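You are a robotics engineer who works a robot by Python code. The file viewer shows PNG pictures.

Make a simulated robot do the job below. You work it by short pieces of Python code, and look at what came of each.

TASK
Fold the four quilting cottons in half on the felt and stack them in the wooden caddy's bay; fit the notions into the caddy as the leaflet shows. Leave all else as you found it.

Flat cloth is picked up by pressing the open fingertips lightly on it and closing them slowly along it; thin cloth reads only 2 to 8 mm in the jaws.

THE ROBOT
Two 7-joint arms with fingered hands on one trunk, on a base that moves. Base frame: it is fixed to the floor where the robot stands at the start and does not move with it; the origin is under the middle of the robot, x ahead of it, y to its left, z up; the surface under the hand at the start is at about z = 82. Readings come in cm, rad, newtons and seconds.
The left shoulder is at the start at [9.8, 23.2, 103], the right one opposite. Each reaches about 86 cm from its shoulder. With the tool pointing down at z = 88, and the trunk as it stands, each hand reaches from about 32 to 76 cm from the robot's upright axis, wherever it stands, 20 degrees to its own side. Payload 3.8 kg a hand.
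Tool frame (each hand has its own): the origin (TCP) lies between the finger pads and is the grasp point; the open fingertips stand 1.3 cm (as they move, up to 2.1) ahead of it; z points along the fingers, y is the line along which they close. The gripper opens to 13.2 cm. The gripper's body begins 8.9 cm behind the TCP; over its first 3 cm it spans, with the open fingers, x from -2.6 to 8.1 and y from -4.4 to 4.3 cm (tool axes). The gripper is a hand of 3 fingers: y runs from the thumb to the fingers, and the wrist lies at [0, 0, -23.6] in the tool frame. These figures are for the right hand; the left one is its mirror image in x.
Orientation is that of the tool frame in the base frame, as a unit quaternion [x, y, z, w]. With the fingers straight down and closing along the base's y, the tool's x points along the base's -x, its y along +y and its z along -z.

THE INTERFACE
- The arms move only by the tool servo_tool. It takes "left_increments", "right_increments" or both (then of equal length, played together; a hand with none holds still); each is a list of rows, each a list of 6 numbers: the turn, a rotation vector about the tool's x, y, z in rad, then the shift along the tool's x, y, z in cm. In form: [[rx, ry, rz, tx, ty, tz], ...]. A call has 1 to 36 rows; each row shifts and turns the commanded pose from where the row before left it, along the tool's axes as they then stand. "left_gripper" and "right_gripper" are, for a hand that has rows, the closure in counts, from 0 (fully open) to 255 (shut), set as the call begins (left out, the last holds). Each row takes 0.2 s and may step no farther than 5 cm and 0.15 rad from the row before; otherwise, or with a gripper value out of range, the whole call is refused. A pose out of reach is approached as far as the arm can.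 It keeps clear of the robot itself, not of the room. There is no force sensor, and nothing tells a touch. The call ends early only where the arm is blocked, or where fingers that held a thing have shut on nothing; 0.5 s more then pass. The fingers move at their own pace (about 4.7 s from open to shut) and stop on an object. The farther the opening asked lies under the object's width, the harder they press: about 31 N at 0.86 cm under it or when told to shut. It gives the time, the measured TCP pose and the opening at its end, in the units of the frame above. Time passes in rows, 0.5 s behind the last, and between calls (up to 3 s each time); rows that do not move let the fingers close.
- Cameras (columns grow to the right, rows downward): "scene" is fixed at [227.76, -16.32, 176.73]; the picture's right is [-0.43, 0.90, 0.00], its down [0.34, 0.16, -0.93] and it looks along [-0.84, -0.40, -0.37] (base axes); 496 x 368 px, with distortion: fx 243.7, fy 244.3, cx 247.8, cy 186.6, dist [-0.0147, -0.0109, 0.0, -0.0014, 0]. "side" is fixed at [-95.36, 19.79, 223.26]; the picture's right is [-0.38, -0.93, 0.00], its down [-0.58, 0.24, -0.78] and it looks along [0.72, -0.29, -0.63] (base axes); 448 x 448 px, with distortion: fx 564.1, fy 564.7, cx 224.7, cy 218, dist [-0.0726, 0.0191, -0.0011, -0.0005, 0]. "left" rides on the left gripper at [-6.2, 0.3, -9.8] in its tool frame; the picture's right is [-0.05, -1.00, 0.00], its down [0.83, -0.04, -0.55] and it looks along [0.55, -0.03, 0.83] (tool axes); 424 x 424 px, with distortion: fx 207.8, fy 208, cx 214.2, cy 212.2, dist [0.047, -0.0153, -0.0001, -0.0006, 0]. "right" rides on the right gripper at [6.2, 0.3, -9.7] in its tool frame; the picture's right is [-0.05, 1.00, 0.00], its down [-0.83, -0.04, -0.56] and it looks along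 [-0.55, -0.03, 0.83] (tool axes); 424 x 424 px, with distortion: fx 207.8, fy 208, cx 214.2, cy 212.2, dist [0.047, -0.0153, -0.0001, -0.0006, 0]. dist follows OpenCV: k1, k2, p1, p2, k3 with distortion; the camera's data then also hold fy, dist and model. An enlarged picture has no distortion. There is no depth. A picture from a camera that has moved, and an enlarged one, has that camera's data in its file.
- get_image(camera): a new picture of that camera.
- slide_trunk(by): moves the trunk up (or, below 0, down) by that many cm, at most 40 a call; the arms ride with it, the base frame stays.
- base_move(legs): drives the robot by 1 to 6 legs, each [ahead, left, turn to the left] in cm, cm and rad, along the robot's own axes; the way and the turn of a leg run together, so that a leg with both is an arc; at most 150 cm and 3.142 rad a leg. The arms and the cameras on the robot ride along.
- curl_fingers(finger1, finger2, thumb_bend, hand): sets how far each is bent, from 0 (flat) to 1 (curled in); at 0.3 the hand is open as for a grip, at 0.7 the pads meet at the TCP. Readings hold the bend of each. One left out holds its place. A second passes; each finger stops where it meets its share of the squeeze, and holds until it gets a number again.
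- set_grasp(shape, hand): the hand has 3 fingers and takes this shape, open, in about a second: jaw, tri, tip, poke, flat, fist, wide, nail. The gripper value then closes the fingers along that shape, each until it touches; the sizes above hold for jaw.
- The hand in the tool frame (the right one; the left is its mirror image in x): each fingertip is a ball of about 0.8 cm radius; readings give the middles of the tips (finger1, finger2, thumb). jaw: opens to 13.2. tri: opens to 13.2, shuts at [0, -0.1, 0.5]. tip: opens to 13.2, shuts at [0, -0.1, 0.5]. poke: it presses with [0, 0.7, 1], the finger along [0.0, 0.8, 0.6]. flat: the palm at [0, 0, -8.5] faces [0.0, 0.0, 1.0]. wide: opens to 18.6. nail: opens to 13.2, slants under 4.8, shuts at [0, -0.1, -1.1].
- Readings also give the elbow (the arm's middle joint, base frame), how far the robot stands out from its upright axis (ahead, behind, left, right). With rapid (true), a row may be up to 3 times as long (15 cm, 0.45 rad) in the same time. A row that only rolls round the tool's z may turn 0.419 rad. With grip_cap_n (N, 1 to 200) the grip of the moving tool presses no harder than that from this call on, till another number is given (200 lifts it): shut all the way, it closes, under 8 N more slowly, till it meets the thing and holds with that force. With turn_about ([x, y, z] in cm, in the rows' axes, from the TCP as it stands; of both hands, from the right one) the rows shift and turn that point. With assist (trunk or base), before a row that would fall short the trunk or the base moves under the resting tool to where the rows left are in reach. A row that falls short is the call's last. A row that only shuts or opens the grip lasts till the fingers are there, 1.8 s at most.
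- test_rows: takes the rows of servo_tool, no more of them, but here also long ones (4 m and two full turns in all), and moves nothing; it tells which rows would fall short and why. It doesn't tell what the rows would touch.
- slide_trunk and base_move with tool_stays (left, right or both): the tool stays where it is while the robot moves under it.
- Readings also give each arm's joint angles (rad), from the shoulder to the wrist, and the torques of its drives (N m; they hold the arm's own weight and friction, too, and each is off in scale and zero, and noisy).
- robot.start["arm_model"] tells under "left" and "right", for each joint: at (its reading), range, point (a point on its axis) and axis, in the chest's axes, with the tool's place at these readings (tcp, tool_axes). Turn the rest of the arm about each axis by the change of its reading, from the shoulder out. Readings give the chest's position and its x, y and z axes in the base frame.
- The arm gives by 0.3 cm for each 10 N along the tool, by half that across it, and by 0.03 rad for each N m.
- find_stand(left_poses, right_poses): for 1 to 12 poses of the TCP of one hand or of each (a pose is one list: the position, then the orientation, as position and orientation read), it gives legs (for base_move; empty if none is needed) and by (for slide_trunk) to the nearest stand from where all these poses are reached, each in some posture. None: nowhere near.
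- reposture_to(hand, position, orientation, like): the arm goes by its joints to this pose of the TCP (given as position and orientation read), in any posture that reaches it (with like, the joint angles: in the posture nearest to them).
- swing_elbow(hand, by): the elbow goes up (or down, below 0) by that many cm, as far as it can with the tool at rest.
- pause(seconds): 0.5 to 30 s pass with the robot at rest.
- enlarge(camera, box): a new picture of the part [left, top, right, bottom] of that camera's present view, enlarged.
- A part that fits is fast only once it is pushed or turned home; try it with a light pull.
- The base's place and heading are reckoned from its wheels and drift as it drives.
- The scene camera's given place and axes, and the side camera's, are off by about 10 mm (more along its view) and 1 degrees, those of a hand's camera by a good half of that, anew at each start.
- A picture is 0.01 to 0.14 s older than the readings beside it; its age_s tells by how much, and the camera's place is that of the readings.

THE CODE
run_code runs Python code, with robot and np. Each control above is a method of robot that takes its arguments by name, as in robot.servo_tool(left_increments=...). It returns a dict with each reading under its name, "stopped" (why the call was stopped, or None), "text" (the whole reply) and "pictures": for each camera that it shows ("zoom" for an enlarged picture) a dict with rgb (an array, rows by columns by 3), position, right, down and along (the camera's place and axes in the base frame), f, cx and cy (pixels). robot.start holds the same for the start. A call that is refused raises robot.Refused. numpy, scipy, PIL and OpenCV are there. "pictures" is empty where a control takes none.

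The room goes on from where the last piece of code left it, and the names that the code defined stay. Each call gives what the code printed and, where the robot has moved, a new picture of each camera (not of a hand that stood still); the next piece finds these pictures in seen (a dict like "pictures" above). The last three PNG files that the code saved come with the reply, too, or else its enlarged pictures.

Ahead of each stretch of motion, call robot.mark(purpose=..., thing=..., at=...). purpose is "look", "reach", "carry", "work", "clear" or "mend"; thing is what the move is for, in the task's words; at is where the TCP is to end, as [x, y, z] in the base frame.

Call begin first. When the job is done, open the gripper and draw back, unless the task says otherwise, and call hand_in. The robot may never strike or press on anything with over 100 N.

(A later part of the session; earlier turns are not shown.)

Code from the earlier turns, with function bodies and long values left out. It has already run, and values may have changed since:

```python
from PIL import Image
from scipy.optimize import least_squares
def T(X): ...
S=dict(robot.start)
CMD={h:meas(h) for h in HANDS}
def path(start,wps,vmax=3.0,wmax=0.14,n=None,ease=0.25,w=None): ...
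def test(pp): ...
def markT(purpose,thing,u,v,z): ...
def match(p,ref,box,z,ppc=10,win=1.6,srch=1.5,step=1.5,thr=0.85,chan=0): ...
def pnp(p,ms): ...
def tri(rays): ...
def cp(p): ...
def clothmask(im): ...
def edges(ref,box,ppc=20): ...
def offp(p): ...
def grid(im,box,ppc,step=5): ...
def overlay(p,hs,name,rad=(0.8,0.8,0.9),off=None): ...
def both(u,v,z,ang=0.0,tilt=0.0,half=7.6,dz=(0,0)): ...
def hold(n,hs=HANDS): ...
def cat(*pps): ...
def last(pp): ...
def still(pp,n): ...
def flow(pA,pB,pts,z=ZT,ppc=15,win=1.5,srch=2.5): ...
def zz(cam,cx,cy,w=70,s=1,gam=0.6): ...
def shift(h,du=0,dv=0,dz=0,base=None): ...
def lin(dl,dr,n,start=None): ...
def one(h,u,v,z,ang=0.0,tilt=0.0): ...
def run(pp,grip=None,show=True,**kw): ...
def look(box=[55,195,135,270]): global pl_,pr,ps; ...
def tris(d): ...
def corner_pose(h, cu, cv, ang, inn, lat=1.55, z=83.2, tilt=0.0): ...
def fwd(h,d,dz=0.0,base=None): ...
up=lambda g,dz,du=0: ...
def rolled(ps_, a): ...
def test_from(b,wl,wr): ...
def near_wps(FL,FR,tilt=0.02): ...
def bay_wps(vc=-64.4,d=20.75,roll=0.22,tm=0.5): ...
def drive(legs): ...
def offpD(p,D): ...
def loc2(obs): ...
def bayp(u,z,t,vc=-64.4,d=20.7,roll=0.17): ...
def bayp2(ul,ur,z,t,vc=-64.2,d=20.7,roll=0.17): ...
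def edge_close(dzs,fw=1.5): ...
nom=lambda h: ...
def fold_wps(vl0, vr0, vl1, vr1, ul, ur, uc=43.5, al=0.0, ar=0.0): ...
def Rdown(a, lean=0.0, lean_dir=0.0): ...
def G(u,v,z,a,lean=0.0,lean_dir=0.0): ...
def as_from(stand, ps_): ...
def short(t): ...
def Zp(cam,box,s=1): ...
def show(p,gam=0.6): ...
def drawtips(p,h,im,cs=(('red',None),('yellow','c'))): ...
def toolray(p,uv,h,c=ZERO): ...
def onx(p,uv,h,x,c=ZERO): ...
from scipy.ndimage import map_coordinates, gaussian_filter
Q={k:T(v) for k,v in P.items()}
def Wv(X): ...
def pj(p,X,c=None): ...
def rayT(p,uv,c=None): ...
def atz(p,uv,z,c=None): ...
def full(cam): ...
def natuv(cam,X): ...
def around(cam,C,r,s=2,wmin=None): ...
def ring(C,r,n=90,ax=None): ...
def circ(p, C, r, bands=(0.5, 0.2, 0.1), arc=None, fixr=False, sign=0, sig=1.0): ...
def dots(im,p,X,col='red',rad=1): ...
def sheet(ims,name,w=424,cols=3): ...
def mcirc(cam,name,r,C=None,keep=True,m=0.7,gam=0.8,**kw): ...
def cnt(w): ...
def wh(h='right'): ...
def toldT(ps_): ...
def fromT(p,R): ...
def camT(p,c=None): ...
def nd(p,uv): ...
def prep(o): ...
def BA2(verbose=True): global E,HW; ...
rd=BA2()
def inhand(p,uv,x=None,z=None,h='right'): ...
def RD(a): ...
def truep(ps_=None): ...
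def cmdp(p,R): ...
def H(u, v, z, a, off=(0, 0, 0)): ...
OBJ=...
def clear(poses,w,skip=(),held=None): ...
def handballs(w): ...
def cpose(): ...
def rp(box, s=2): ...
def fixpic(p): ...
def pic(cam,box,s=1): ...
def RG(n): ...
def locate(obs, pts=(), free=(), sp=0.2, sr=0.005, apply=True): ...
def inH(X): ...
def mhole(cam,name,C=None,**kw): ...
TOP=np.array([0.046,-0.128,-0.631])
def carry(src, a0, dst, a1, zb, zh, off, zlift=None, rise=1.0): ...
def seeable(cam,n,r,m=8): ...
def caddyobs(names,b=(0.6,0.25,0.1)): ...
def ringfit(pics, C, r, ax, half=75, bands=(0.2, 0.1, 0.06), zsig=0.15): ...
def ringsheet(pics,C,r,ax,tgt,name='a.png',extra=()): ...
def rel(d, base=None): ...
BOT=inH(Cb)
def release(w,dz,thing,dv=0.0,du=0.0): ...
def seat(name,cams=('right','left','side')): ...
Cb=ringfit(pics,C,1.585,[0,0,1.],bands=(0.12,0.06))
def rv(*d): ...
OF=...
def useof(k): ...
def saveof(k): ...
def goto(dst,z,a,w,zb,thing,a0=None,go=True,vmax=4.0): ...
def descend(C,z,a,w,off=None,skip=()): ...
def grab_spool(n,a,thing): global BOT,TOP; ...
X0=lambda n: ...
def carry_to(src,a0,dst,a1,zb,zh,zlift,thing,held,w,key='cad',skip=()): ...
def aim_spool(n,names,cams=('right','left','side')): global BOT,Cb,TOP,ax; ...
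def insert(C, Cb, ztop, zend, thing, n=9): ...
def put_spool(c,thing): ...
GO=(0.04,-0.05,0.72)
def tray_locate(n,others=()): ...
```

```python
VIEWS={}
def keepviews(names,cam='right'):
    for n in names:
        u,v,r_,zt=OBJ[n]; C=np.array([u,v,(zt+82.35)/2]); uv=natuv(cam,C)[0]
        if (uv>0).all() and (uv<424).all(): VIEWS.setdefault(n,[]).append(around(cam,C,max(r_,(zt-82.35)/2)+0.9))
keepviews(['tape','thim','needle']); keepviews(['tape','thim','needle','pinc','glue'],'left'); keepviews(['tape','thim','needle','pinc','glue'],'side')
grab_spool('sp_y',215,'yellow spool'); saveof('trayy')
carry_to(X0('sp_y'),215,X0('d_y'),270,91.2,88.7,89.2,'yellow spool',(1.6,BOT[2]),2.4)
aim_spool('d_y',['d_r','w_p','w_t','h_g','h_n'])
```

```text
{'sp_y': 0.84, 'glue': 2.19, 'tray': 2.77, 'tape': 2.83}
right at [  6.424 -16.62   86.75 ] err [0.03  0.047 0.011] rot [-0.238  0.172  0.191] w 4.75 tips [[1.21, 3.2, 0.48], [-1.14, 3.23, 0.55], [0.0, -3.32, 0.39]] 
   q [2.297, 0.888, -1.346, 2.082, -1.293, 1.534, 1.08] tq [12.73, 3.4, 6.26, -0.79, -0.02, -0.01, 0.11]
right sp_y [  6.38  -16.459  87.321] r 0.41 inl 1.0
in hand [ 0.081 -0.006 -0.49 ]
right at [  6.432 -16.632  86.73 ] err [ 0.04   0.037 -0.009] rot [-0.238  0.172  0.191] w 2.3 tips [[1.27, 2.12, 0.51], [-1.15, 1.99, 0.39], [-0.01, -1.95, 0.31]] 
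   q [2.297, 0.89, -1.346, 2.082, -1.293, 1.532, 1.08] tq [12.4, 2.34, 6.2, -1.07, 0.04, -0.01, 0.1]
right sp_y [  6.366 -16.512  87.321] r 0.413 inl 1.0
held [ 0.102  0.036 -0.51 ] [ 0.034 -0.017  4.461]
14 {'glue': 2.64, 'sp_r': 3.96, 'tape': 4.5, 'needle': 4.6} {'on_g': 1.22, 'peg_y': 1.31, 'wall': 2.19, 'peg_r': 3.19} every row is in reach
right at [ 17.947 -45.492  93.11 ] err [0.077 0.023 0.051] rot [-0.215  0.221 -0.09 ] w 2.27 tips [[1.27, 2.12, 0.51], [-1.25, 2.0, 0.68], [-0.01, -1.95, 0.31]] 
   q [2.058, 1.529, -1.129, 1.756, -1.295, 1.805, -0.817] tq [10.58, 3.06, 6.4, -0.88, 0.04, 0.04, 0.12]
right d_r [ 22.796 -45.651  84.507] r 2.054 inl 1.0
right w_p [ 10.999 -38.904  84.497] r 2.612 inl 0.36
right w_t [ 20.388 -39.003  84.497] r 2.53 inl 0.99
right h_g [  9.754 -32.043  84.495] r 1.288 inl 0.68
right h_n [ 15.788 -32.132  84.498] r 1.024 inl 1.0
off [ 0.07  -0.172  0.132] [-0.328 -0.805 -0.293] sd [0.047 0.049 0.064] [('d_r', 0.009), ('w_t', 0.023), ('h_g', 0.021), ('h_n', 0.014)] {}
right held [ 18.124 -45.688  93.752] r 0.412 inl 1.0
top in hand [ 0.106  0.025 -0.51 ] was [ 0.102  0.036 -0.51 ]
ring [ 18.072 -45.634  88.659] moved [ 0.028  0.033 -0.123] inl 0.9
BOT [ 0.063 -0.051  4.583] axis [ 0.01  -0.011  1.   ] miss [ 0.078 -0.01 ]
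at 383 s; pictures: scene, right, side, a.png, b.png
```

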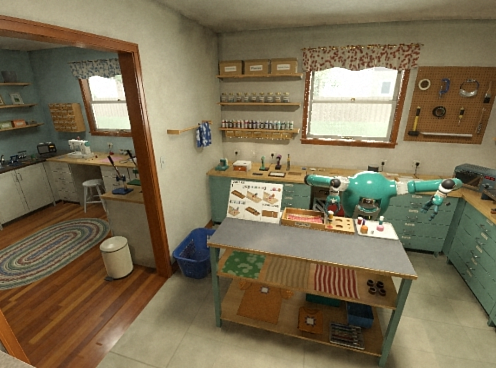

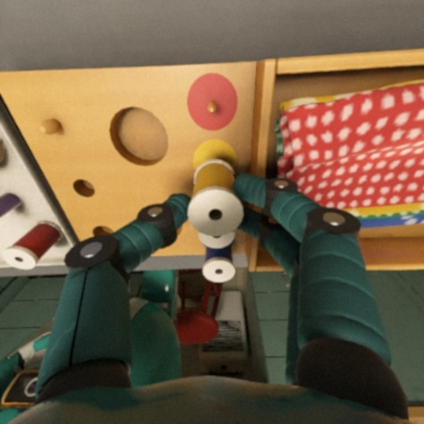

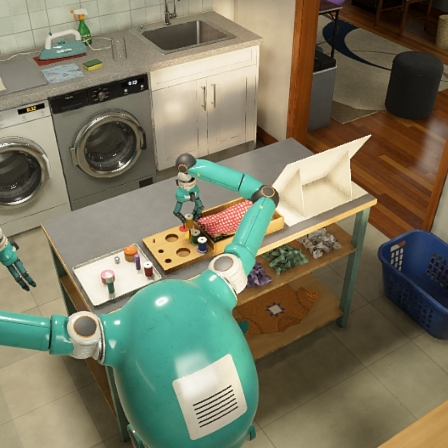

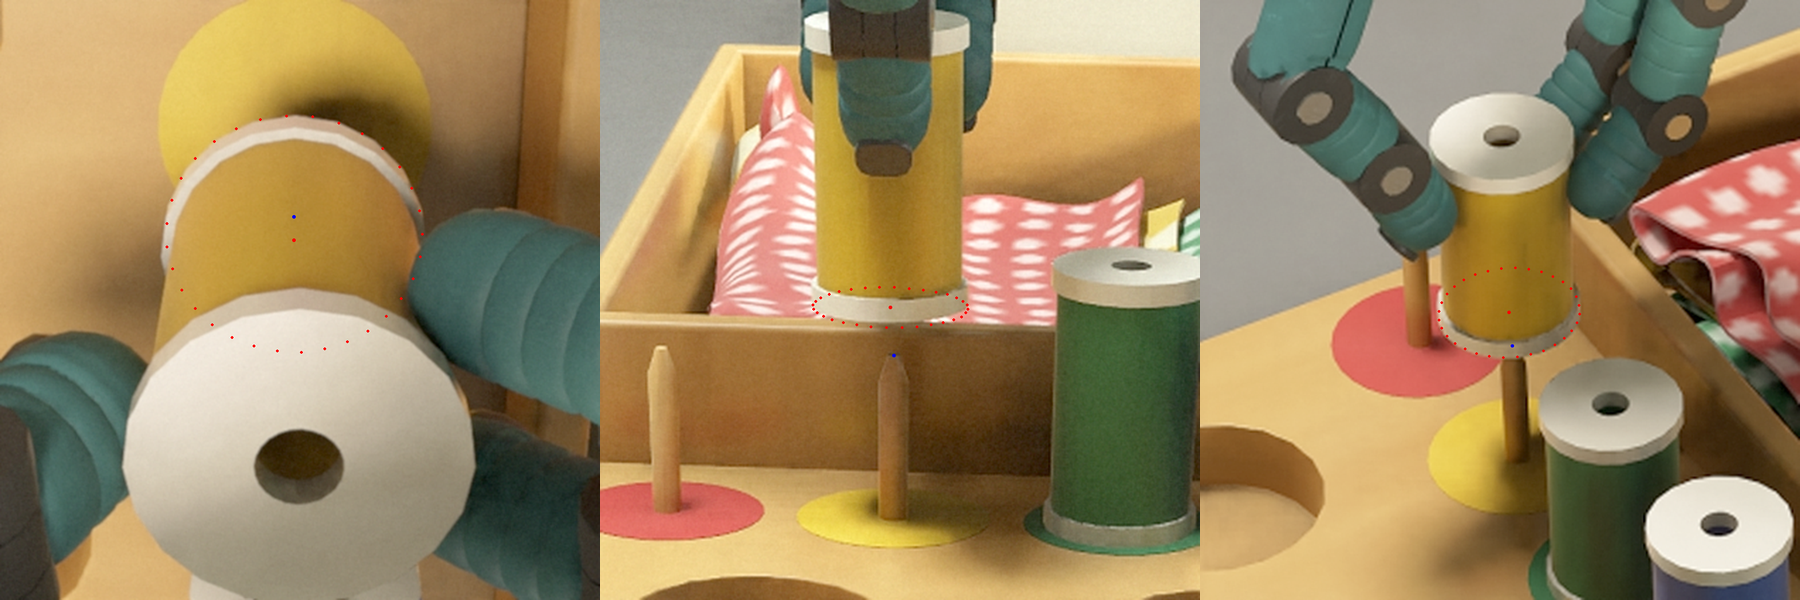

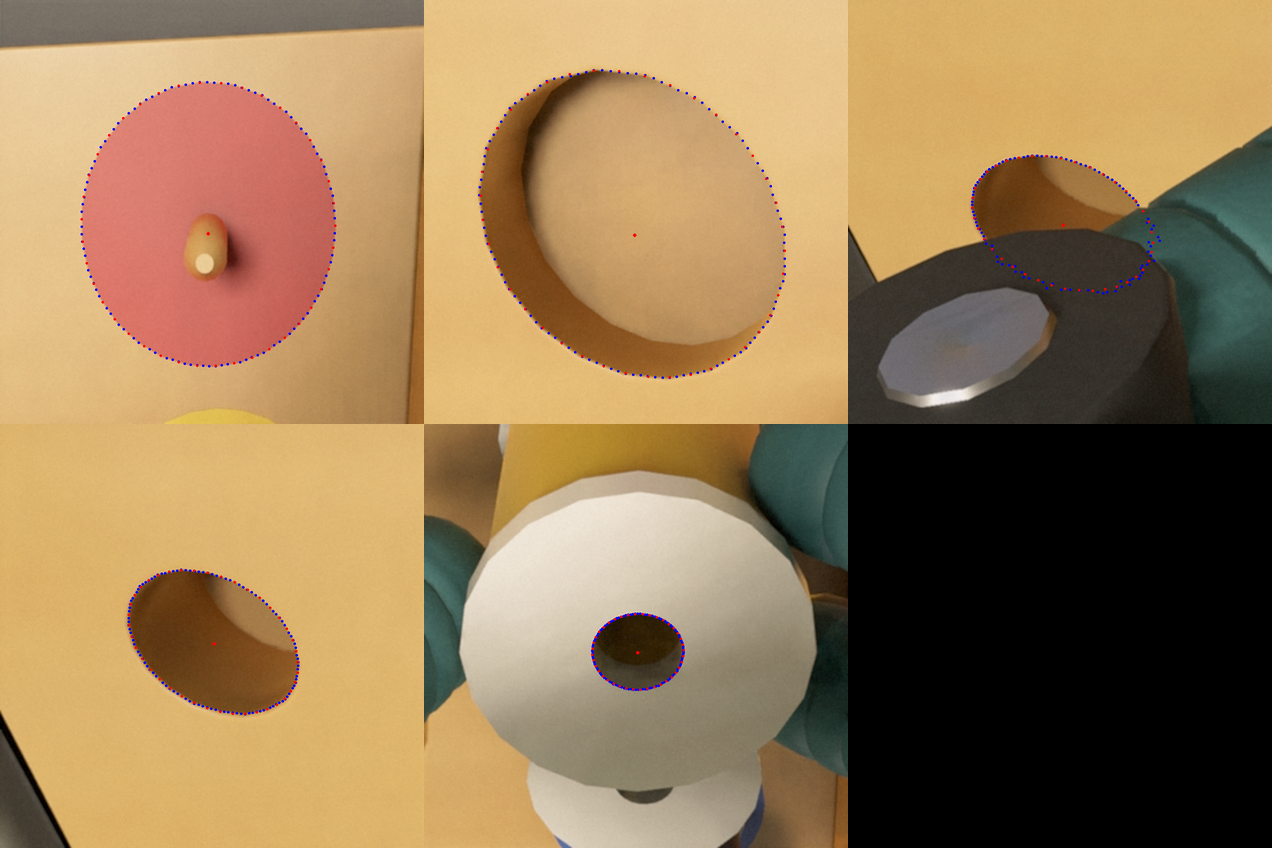

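```python
Cb=np.array([18.09,-45.635,88.76]); BOT=inH(Cb)
def put_spool(c,thing):
    n='d_'+c; saveof('cad'); insert(Q[n],Cb,87.75,84.48,thing)
    p,R=truep(); o=mhole('right','held',C=p+R@TOP,keep=False); X=inH(o['C']); print('top in hand',X,'was',TOP,'foot',p+R@BOT)
    assert o['inl']>0.8 and np.linalg.norm(X-TOP)<0.2
    print(clear([CMD['right']],3.7,skip=('peg_'+c,)))
    release(3.7,3.2,thing); OBJ['on_'+c]=[*Q[n][:2],1.6,89.55]; del OBJ['peg_'+c]
    C=np.array([*Q[n][:2],84.55]); Q['on_'+c]=C+[0,0,5]
    os_=seat('on_'+c,('right','side')); X,e=tri([rayT(o['p'],o['uv']) for o in os_]); assert abs(X[2]-89.55)<0.13; Q['on_'+c][:2]=X[:2]
    show(around('left',C+[0,0,2],8),0.7).rotate(180).save('b.png')
put_spool('y','yellow spool')
Q['on_b']=np.array([8.37,-45.51,89.55]); Q['on_g']=np.array([13.18,-45.50,89.55])
o=mhole('left','sp_r',keep=False); assert np.linalg.norm(o['C']-Q['sp_r'])<0.4
OF['trayr']=[np.array([0.08,0.03,0.08]),rv(0.1,-0.4,-0.15)]; useof('trayr'); GO=(0.05,-0.03,0.72)
r=goto(Q['sp_r'],89.4,270,4.8,92.3,'red spool')
tray_locate('sp_r',['h_g','h_n','tape'])
o=mhole('side','sp_r',keep=False)
```

```text
right at [ 17.839 -45.412  88.92 ] err [0.015 0.078 0.09 ] rot [-0.33   0.211 -0.204] w 2.27 tips [[1.27, 2.12, 0.51], [-1.25, 2.0, 0.68], [-0.01, -1.95, 0.31]] 
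   q [1.972, 1.541, -1.147, 1.815, -1.335, 1.707, -0.805] tq [9.57, 3.96, 6.38, -0.39, -0.06, -0.13, 0.13]
right held [ 17.979 -45.591  89.562] r 0.411 inl 1.0
top in hand [ 0.069  0.009 -0.51 ] was [ 0.102  0.036 -0.51 ] foot [ 17.981 -45.564  84.57 ]
{'wall': 0.26, 'on_g': 1.91, 'deck': 2.76, 'peg_r': 3.35}
right at [ 17.847 -45.424  92.06 ] err [0.025 0.068 0.03 ] rot [-0.206  0.107 -0.204] w 3.59 tips [[1.24, 2.61, 0.49], [-1.22, 2.7, 0.65], [-0.07, -2.83, 0.55]] 
   q [2.023, 1.532, -1.114, 1.777, -1.307, 1.785, -0.808] tq [10.15, 3.2, 6.61, -0.82, 0.09, 0.04, 0.11]
right on_y [ 18.005 -45.598  89.55 ] r 0.411 inl 1.0
side on_y [ 18.027 -45.594  89.55 ] r 0.391 inl 0.93
top [ 18.013 -45.593  89.562] [0.01, 0.01]
left sp_r [  9.028 -24.043  87.316] r 0.402 inl 0.82
9 {'on_y': 1.3, 'on_g': 1.66, 'sp_r': 1.83, 'needle': 2.75} every row is in reach
right at [  8.91  -23.901  90.04 ] err [-0.012  0.047  0.   ] rot [-0.299 -0.303 -0.139] w 4.71 tips [[1.19, 3.2, 0.47], [-1.22, 3.14, 0.61], [-0.05, -3.27, 0.49]] 
   q [2.18, 1.101, -1.162, 2.1, -1.26, 1.688, -0.049] tq [12.17, 3.13, 6.1, -1.22, 0.04, -0.05, 0.06]
right sp_r [  9.032 -23.917  87.316] r 0.409 inl 1.0
right h_g [  9.759 -32.174  84.495] r 1.288 inl 1.0
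right h_n [ 15.793 -32.256  84.498] r 1.041 inl 1.0
off [0.058 0.053 0.012] [ 0.302 -0.431 -0.067] sd [0.035 0.022 0.056] [('sp_r', 0.003), ('h_g', 0.008), ('h_n', 0.009)] {}
side sp_r [  9.035 -23.883  87.316] r 0.392 inl 0.99
at 389 s; pictures: scene, right, side, b.png, a.png
```

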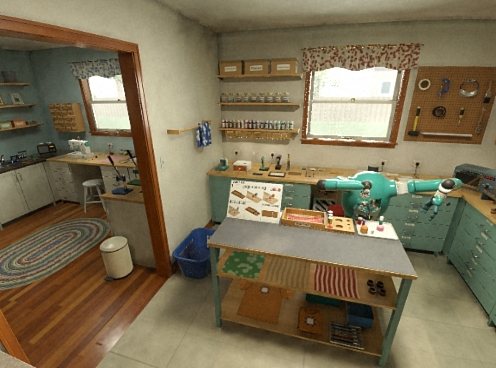

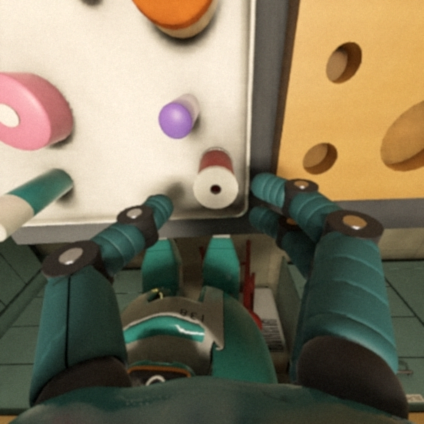

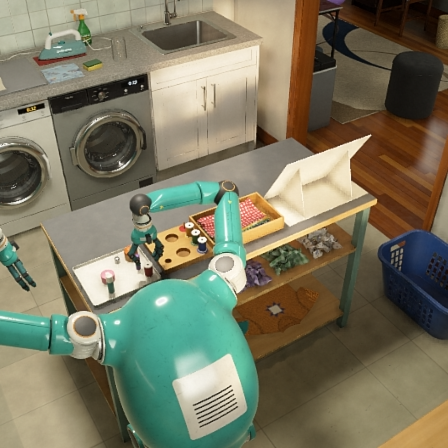

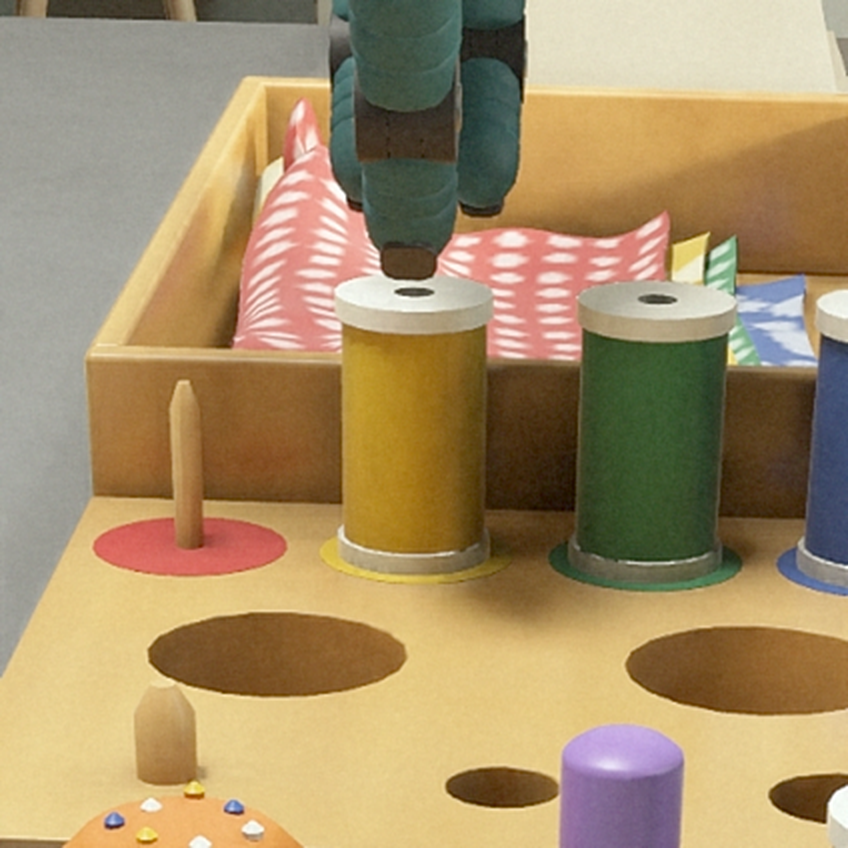

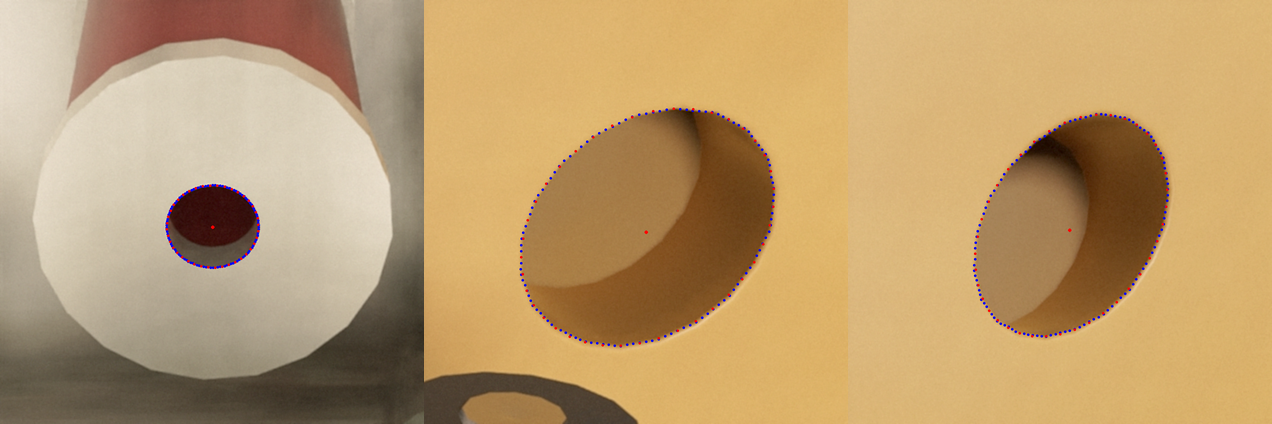

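```python
keepviews(['tape','needle','glue','pinc'])
HV={n:around('right',Q[n]-[0,0,0.8],2.2) for n in('h_g','h_n')}
grab_spool('sp_r',270,'red spool'); saveof('trayr')
carry_to(X0('sp_r'),270,X0('d_r'),270,90.9,88.7,88.8,'red spool',(1.6,BOT[2]),2.3)
def ringfit2(pics,C,r,ax,**kw): return ringfit(pics,C,r,ax,zsig=0.02,**kw)
ob=caddyobs(['w_t','h_n','w_p']); 
for n in('on_g','on_b'):
    o=mhole('right',n,keep=False)
    if o['inl']>0.9: ob.append(o)
p,R=locate(ob,sp=0.15,sr=0.006)
o=mhole('right','held',C=p+R@TOP,keep=False); print('top in hand',inH(o['C']),'was',TOP)
pics=[around('right',p+R@(TOP+[0,0,2.5]),3.2),around('left',p+R@BOT,3,wmin=40),around('side',p+R@BOT,3,wmin=36)]
Cb=ringfit(pics,p+R@(BOT+[0,0,0.02]),1.585,R[:,2],bands=(0.12,0.06)); print('miss',Cb[:2]-Q['d_r'][:2],'axis',(o['C']-Cb)/5)
ringsheet(pics,Cb,1.585,R[:,2],[*Q['d_r'][:2],87.75]); sheet([x['im'] for x in ob],'b.png')
HV['w_t']=around('right',Q['w_t']-[0,0,0.8],3.4)
```

```text
{'sp_r': 0.82, 'deck': 1.51, 'tray': 2.77, 'needle': 3.29}
right at [  8.93  -23.904  86.83 ] err [-0.017  0.066  0.022] rot [ 0.019 -0.288 -0.056] w 4.71 tips [[1.19, 3.2, 0.47], [-1.22, 3.14, 0.61], [-0.05, -3.27, 0.49]] 
   q [2.119, 1.096, -1.19, 2.131, -1.333, 1.642, -0.038] tq [12.11, 2.91, 6.32, -0.58, 0.02, 0.02, 0.1]
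right sp_r [  9.043 -23.893  87.316] r 0.407 inl 1.0
in hand [ 0.057  0.043 -0.474]
right at [  8.938 -23.916  86.84 ] err [-0.007  0.056  0.032] rot [ 0.019 -0.288 -0.056] w 2.31 tips [[1.2, 2.1, 0.48], [-1.17, 2.01, 0.57], [-0.01, -1.98, 0.39]] 
   q [2.119, 1.096, -1.19, 2.131, -1.333, 1.642, -0.038] tq [11.57, 2.99, 6.38, -0.58, 0.03, 0.02, 0.14]
right sp_r [  9.068 -23.916  87.316] r 0.408 inl 1.0
held [ 0.074  0.054 -0.464] [0.025 0.024 4.503]
12 {'needle': 2.71, 'deck': 3.22, 'pinc': 7.2, 'glue': 7.59} {'on_y': 0.81, 'peg_r': 1.29, 'wall': 2.15, 'needle': 3.63} every row is in reach
right at [ 22.752 -45.535  93.04 ] err [ 0.051 -0.007 -0.03 ] rot [ 0.212 -0.124 -0.171] w 2.3 tips [[1.2, 2.1, 0.48], [-1.22, 1.97, 0.55], [-0.01, -1.98, 0.39]] 
   q [2.066, 1.405, -1.134, 1.545, -1.367, 1.826, -0.915] tq [11.89, 4.15, 6.6, -0.15, -0.03, -0.08, 0.17]
right w_t [ 20.366 -38.98   84.497] r 2.527 inl 0.75
right h_n [ 15.789 -32.097  84.498] r 1.022 inl 1.0
right w_p [ 10.941 -38.857  84.497] r 2.61 inl 0.68
right on_g [ 13.11  -45.458  89.55 ] r 0.406 inl 1.0
right on_b [  8.31  -45.463  89.55 ] r 0.405 inl 1.0
off [ 0.089 -0.201  0.06 ] [-0.276 -0.673 -0.22 ] sd [0.036 0.035 0.036] [('w_t', 0.016), ('h_n', 0.014), ('w_p', 0.025), ('on_g', 0.004), ('on_b', 0.008)] {}
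right held [ 22.918 -45.756  93.563] r 0.407 inl 1.0
top in hand [ 0.076  0.018 -0.463] was [ 0.074  0.054 -0.464]
ring [ 22.948 -45.69   88.537] moved [ 0.079  0.052 -0.04 ] inl 1.0
miss [0.15  0.026] axis [-0.006 -0.013  1.005]
at 395 s; pictures: scene, right, side, a.png, b.png
```

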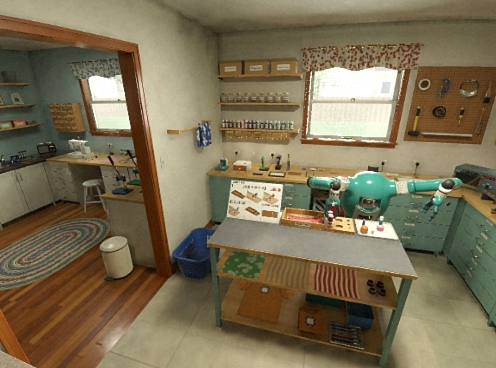

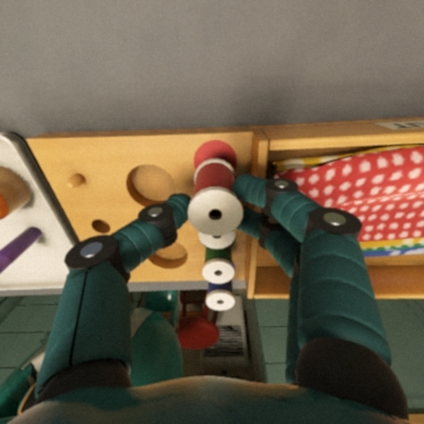

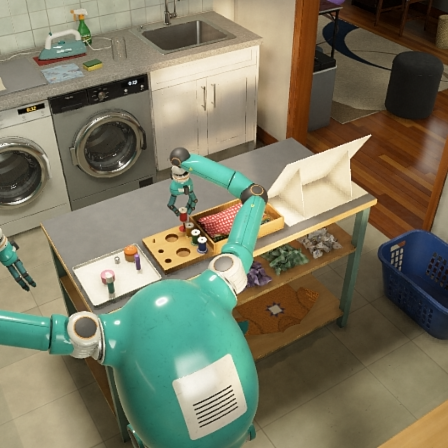

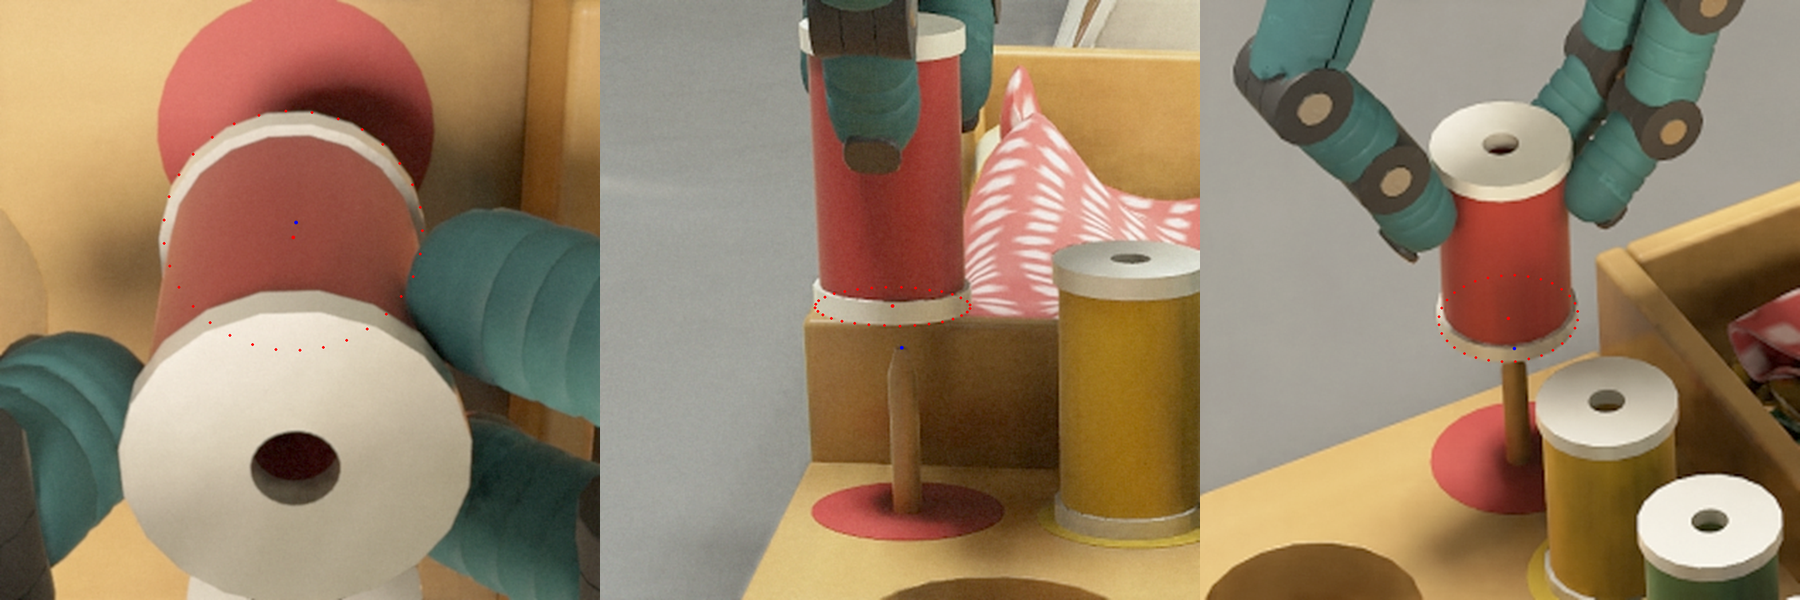

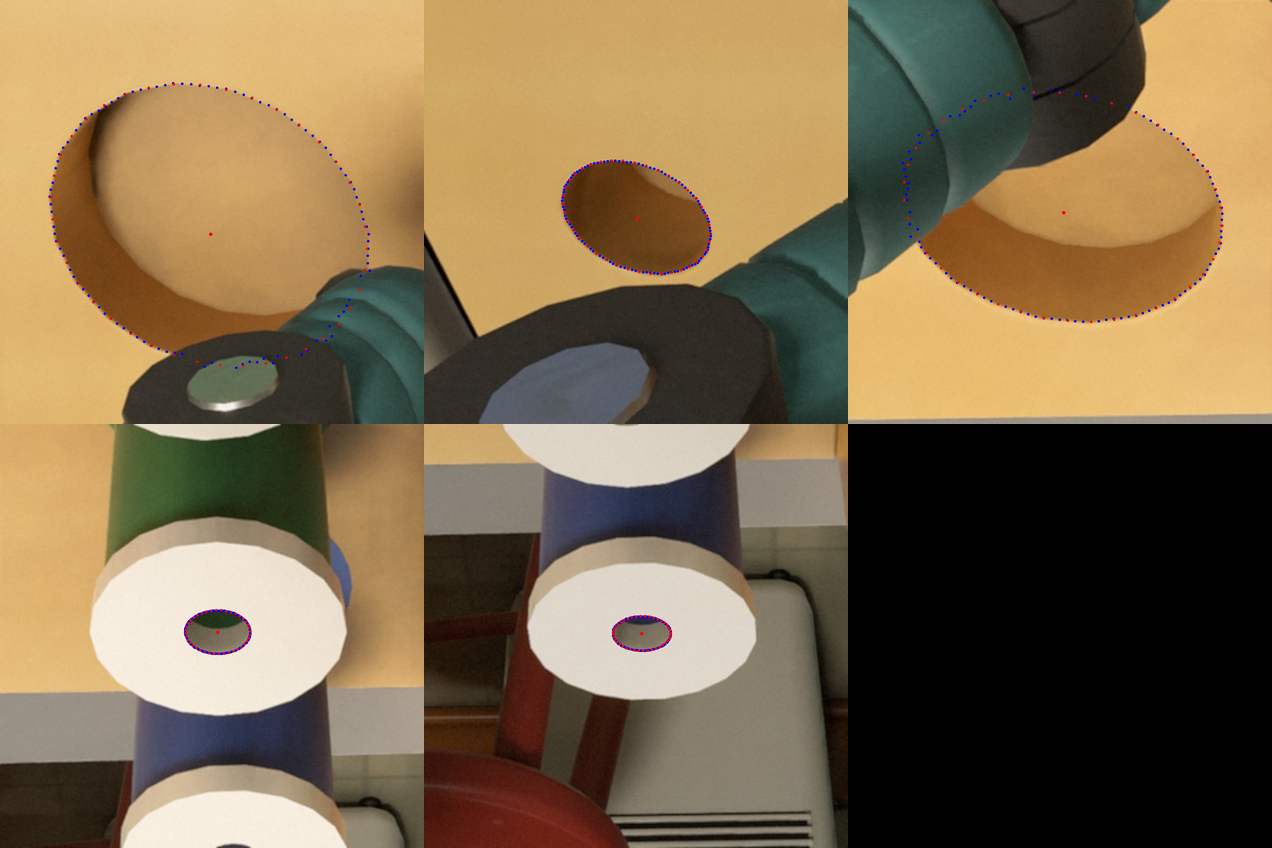

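```python
BOT=inH(Cb)
put_spool('r','red spool')
ims=[]
for n in ['tape','pinc','glue','needle','thim']:
    for p_ in VIEWS[n]: 
        im=show(p_,0.7); u,v,r_,zt=OBJ[n]; dots(im,p_,ring([u,v,82.35],r_,32),'red',2); dots(im,p_,ring([u,v,zt],r_,32),'blue',2); ims.append(im.rotate(180) if p_['cam']=='left' else im)
    print(n,[p_['cam'] for p_ in VIEWS[n]])
sheet(ims,'a.png',w=400,cols=4)
ims=[]
for n,p_ in HV.items():
    im=show(p_,0.7)
    for z,col in ((84.5,'red'),(82.9,'lime'),(82.7,'blue'),(82.5,'magenta')): dots(im,p_,ring([*Q[n][:2],z],rd[n],40),col,1.5)
    ims.append(im)
sheet(ims,'c.png',w=600)
```

```text
right at [ 22.656 -45.508  89.07 ] err [0.068 0.058 0.087] rot [ 0.098 -0.134 -0.17 ] w 2.3 tips [[1.2, 2.1, 0.48], [-1.22, 1.97, 0.55], [-0.01, -1.98, 0.39]] 
   q [2.007, 1.424, -1.182, 1.602, -1.381, 1.723, -0.904] tq [11.18, 3.94, 6.68, -0.27, 0.01, 0.07, 0.12]
right held [ 22.807 -45.717  89.593] r 0.409 inl 1.0
top in hand [ 0.062  0.006 -0.463] was [ 0.074  0.054 -0.464] foot [ 22.85  -45.672  84.567]
{'wall': 0.22, 'on_y': 1.91, 'deck': 2.84, 'on_g': 6.28}
right at [ 22.6   -45.478  92.23 ] err [0.008 0.078 0.047] rot [ 0.098 -0.134 -0.17 ] w 3.5 tips [[1.15, 2.64, 0.5], [-1.2, 2.52, 0.58], [-0.03, -2.7, 0.49]] 
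   q [2.059, 1.415, -1.157, 1.566, -1.363, 1.798, -0.909] tq [12.27, 3.27, 6.6, -0.56, 0.01, 0.08, 0.05]
right on_r [ 22.79  -45.708  89.55 ] r 0.411 inl 1.0
side on_r [ 22.789 -45.711  89.55 ] r 0.391 inl 0.94
top [ 22.789 -45.71   89.55 ] [0.0, 0.0]
tape ['right', 'left', 'side', 'right']
pinc ['left', 'side']
glue ['left', 'side', 'right']
needle ['right', 'left', 'side', 'right']
thim ['right', 'left', 'side']
at 399 s; pictures: scene, right, side, b.png, a.png, c.png
```

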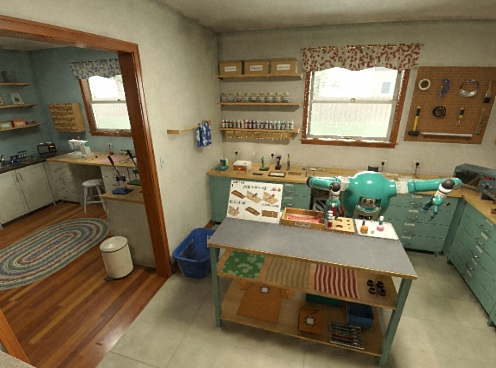

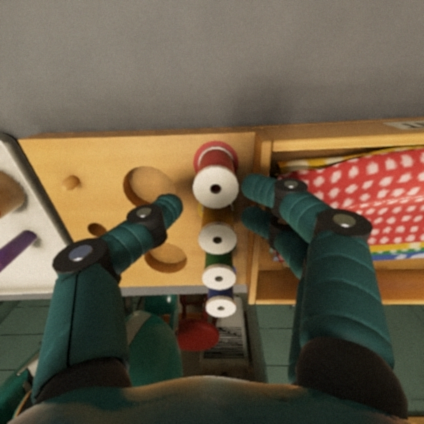

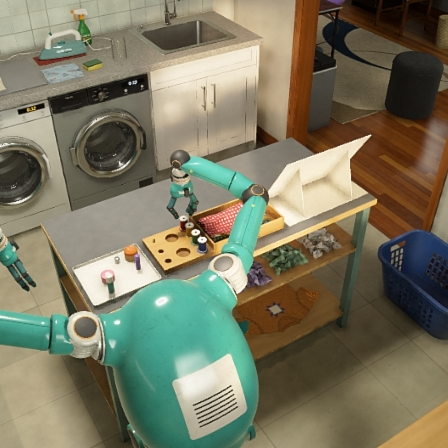

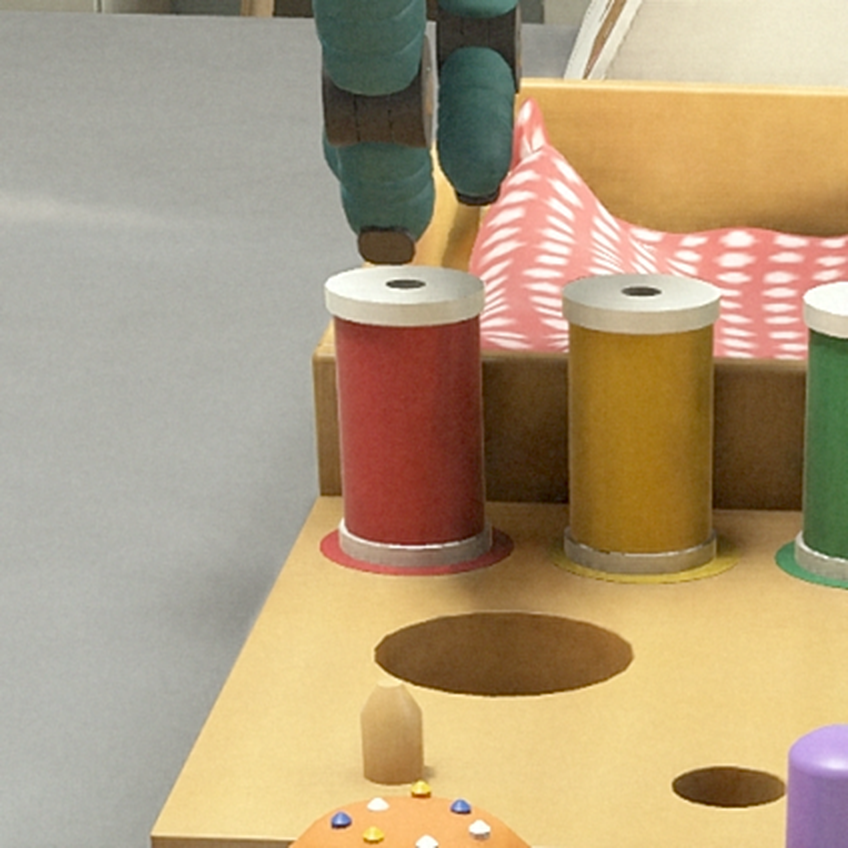

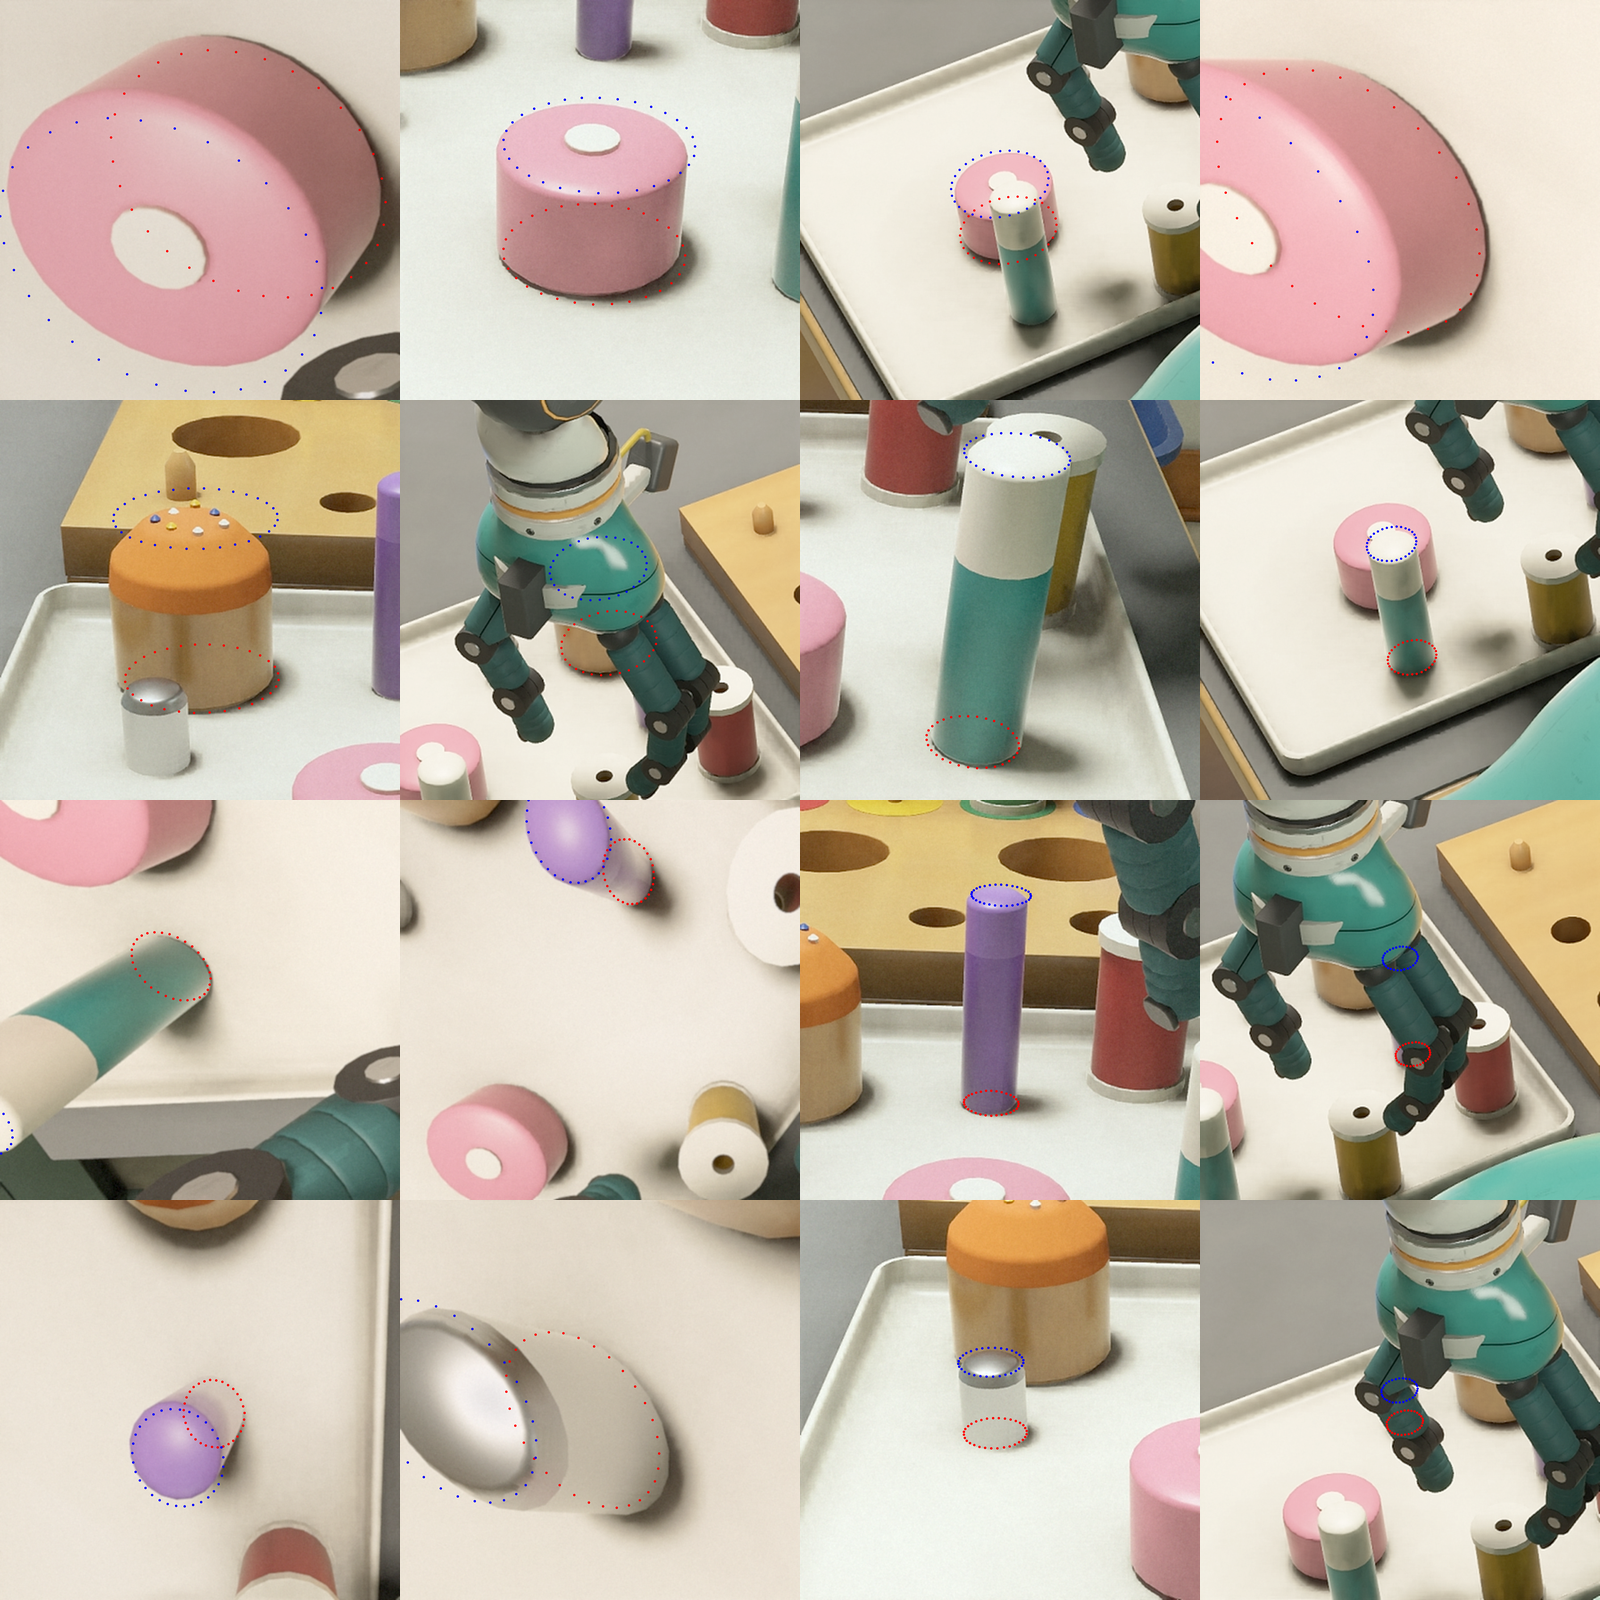

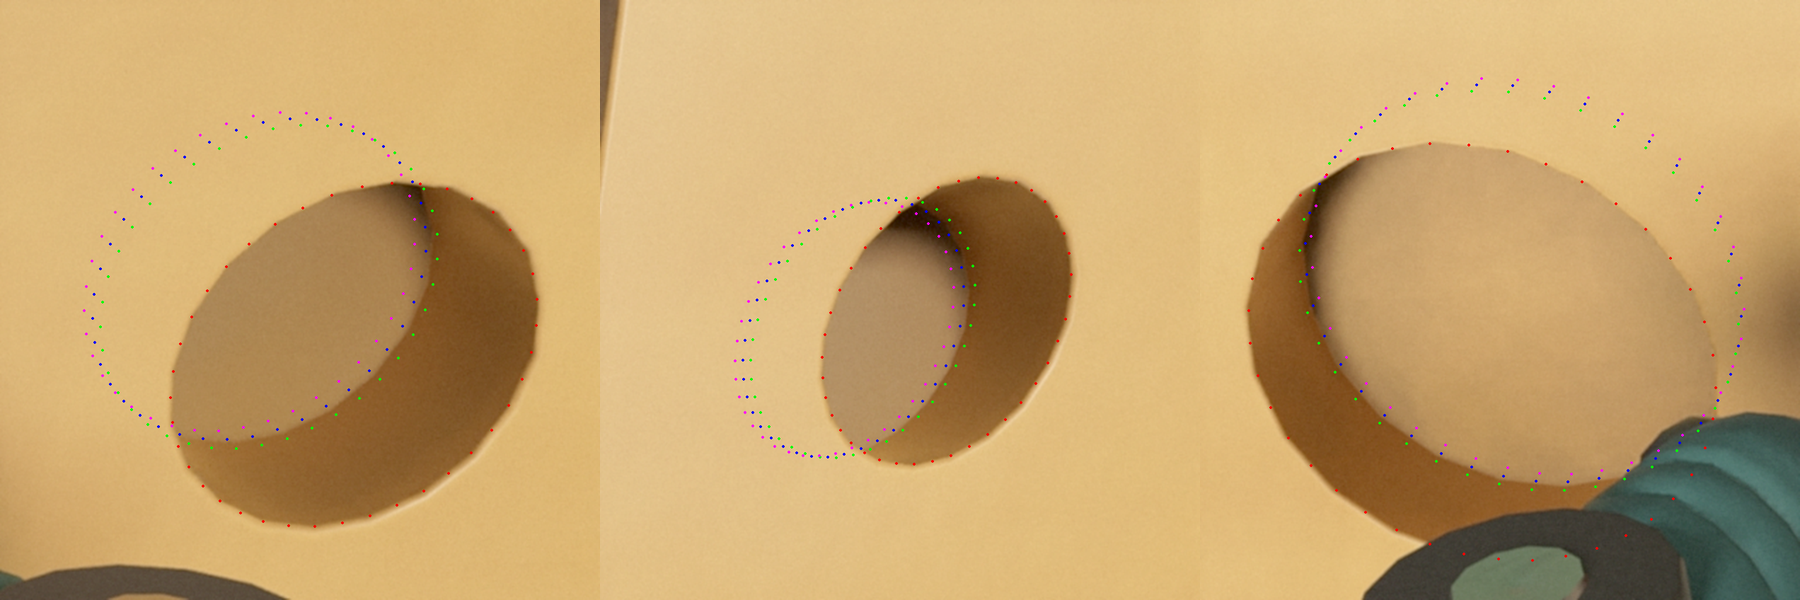

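```python
def sil(t,C,ax,r,hs):
    w=t-C; w=w-ax*(w@ax); d=np.linalg.norm(w); e1=w/d; e2=np.cross(ax,e1); c=min(r/d,0.99); s=np.sqrt(1-c*c)
    return [C+r*(c*e1+sg*s*e2)+np.asarray(hs)[:,None]*ax for sg in(1,-1)]
def cylfit(pics,C,r,hs,ax=(0,0,1.),bands=(0.25,0.12,0.06),rsig=0.3,tsig=1e-4,name=None,tgt=None):
    C0=np.array(C,float); ax0=np.array(ax,float); ims=[gaussian_filter(np.sqrt(p['rgb'].astype(float)),(1,1,0)) for p in pics]; x=np.zeros(5)
    un=lambda x:(C0+[x[0],x[1],0],r+x[2],(ax0+[x[3],x[4],0])/np.linalg.norm(ax0+[x[3],x[4],0]))
    for b in bands:
        data=[]; C,rr,a=un(x)
        for p,im in zip(pics,ims):
            q=dict(p); q['s']=1; t,R=camT(p); k=p['f']/((C-t)@R[:,2]); hh=hs[p['cam']] if isinstance(hs,dict) else hs; hh=np.linspace(*hh,20)
            for side,X in enumerate(sil(t,C,a,rr,hh)):
                uv=pj(q,X); tg=uv[-1]-uv[0]; nr=np.array([tg[1],-tg[0]])/np.linalg.norm(tg); s=np.linspace(-b,b,41)*k; XY=uv[:,None]+s[None,:,None]*nr
                v=np.stack([map_coordinates(im[...,c],[XY[...,1],XY[...,0]],order=1,cval=np.nan) for c in range(3)],-1); ok=~np.isnan(v).any((1,2)); v=np.nan_to_num(v)
                g=gaussian_filter(np.linalg.norm(np.gradient(v,axis=1),axis=2),(1,1)); j=g.argmax(1); ok&=(j>0)&(j<40)
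                if ok.sum()>2: data.append((q,t,side,hh[ok],nr,(uv+s[j][:,None]*nr)[ok],k))
        def f(x):
            C,rr,a=un(x); return np.concatenate([((pj(q,sil(t,C,a,rr,hh)[side])-e)@nr)/k/0.025 for q,t,side,hh,nr,e,k in data]+[x/np.array([.5,.5,rsig,tsig,tsig])])
        s_=least_squares(f,x,loss='cauchy',x_scale=[.1,.1,.1,.02,.02]); x=s_.x
    C,rr,a=un(x); print('cyl',C,'r',round(rr,3),'ax',a,'moved',x[:2],'inl',(np.abs(s_.fun)<1.5).mean().round(2))
    out=[]
    for p in pics:
        im=show(p,0.7); t,R=camT(p); hh=hs[p['cam']] if isinstance(hs,dict) else hs
        for X in sil(t,C,a,rr,np.linspace(*hh,8)): dots(im,p,X,'blue',2)
        dots(im,p,ring(C,rr,32,a),'red',1.5)
        if tgt is not None: dots(im,p,tgt,'lime',1.5)
        out.append(im.rotate(180) if p['cam']=='left' else im)
    return C,rr,a,out
def fresh(n,cams=('left','side')):
    u,v,r_,zt=OBJ[n]; return [around(c,[u,v,(zt+82.35)/2],max(r_,(zt-82.35)/2)+0.9,wmin=30) for c in cams]
ims=[]; CY={}
for n,C,r_,hs in (('tape',(14.17,-10.52),2.3,(0.5,2.5)),('pinc',(20.2,-22.38),2.4,(0.8,2.6)),('glue',(8.4,-9.29),1.1,(0.8,4.8)),('needle',(13.8,-22.07),0.83,(0.8,5.5)),('thim',(20.89,-16.89),0.92,(0.3,1.6))):
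    pics=fresh(n)+[p_ for p_ in VIEWS[n] if p_['cam']=='right'][-1:]*(n!='needle')
    C,rr,a,out=cylfit(pics,[*C,82.35],r_,hs); CY[n]=(C,rr); ims+=out+[Image.new('RGB',(400,400))]*(3-len(out))
sheet(ims[:9],'a.png',w=560,cols=3); sheet(ims[9:],'b.png',w=560,cols=3)
```

```text
cyl [ 14.14  -10.491  82.35 ] r 2.381 ax [0. 0. 1.] moved [-0.03   0.029] inl 0.92
cyl [ 20.346 -22.281  82.35 ] r 2.473 ax [-0.  0.  1.] moved [0.146 0.099] inl 0.91
cyl [ 8.319 -9.302 82.35 ] r 1.124 ax [0. 0. 1.] moved [-0.081 -0.012] inl 0.91
cyl [ 13.833 -21.986  82.35 ] r 0.893 ax [-0. -0.  1.] moved [0.033 0.084] inl 0.92
cyl [ 20.871 -16.837  82.35 ] r 0.937 ax [ 0. -0.  1.] moved [-0.019  0.053] inl 0.93
at 399 s; pictures: a.png, b.png
```

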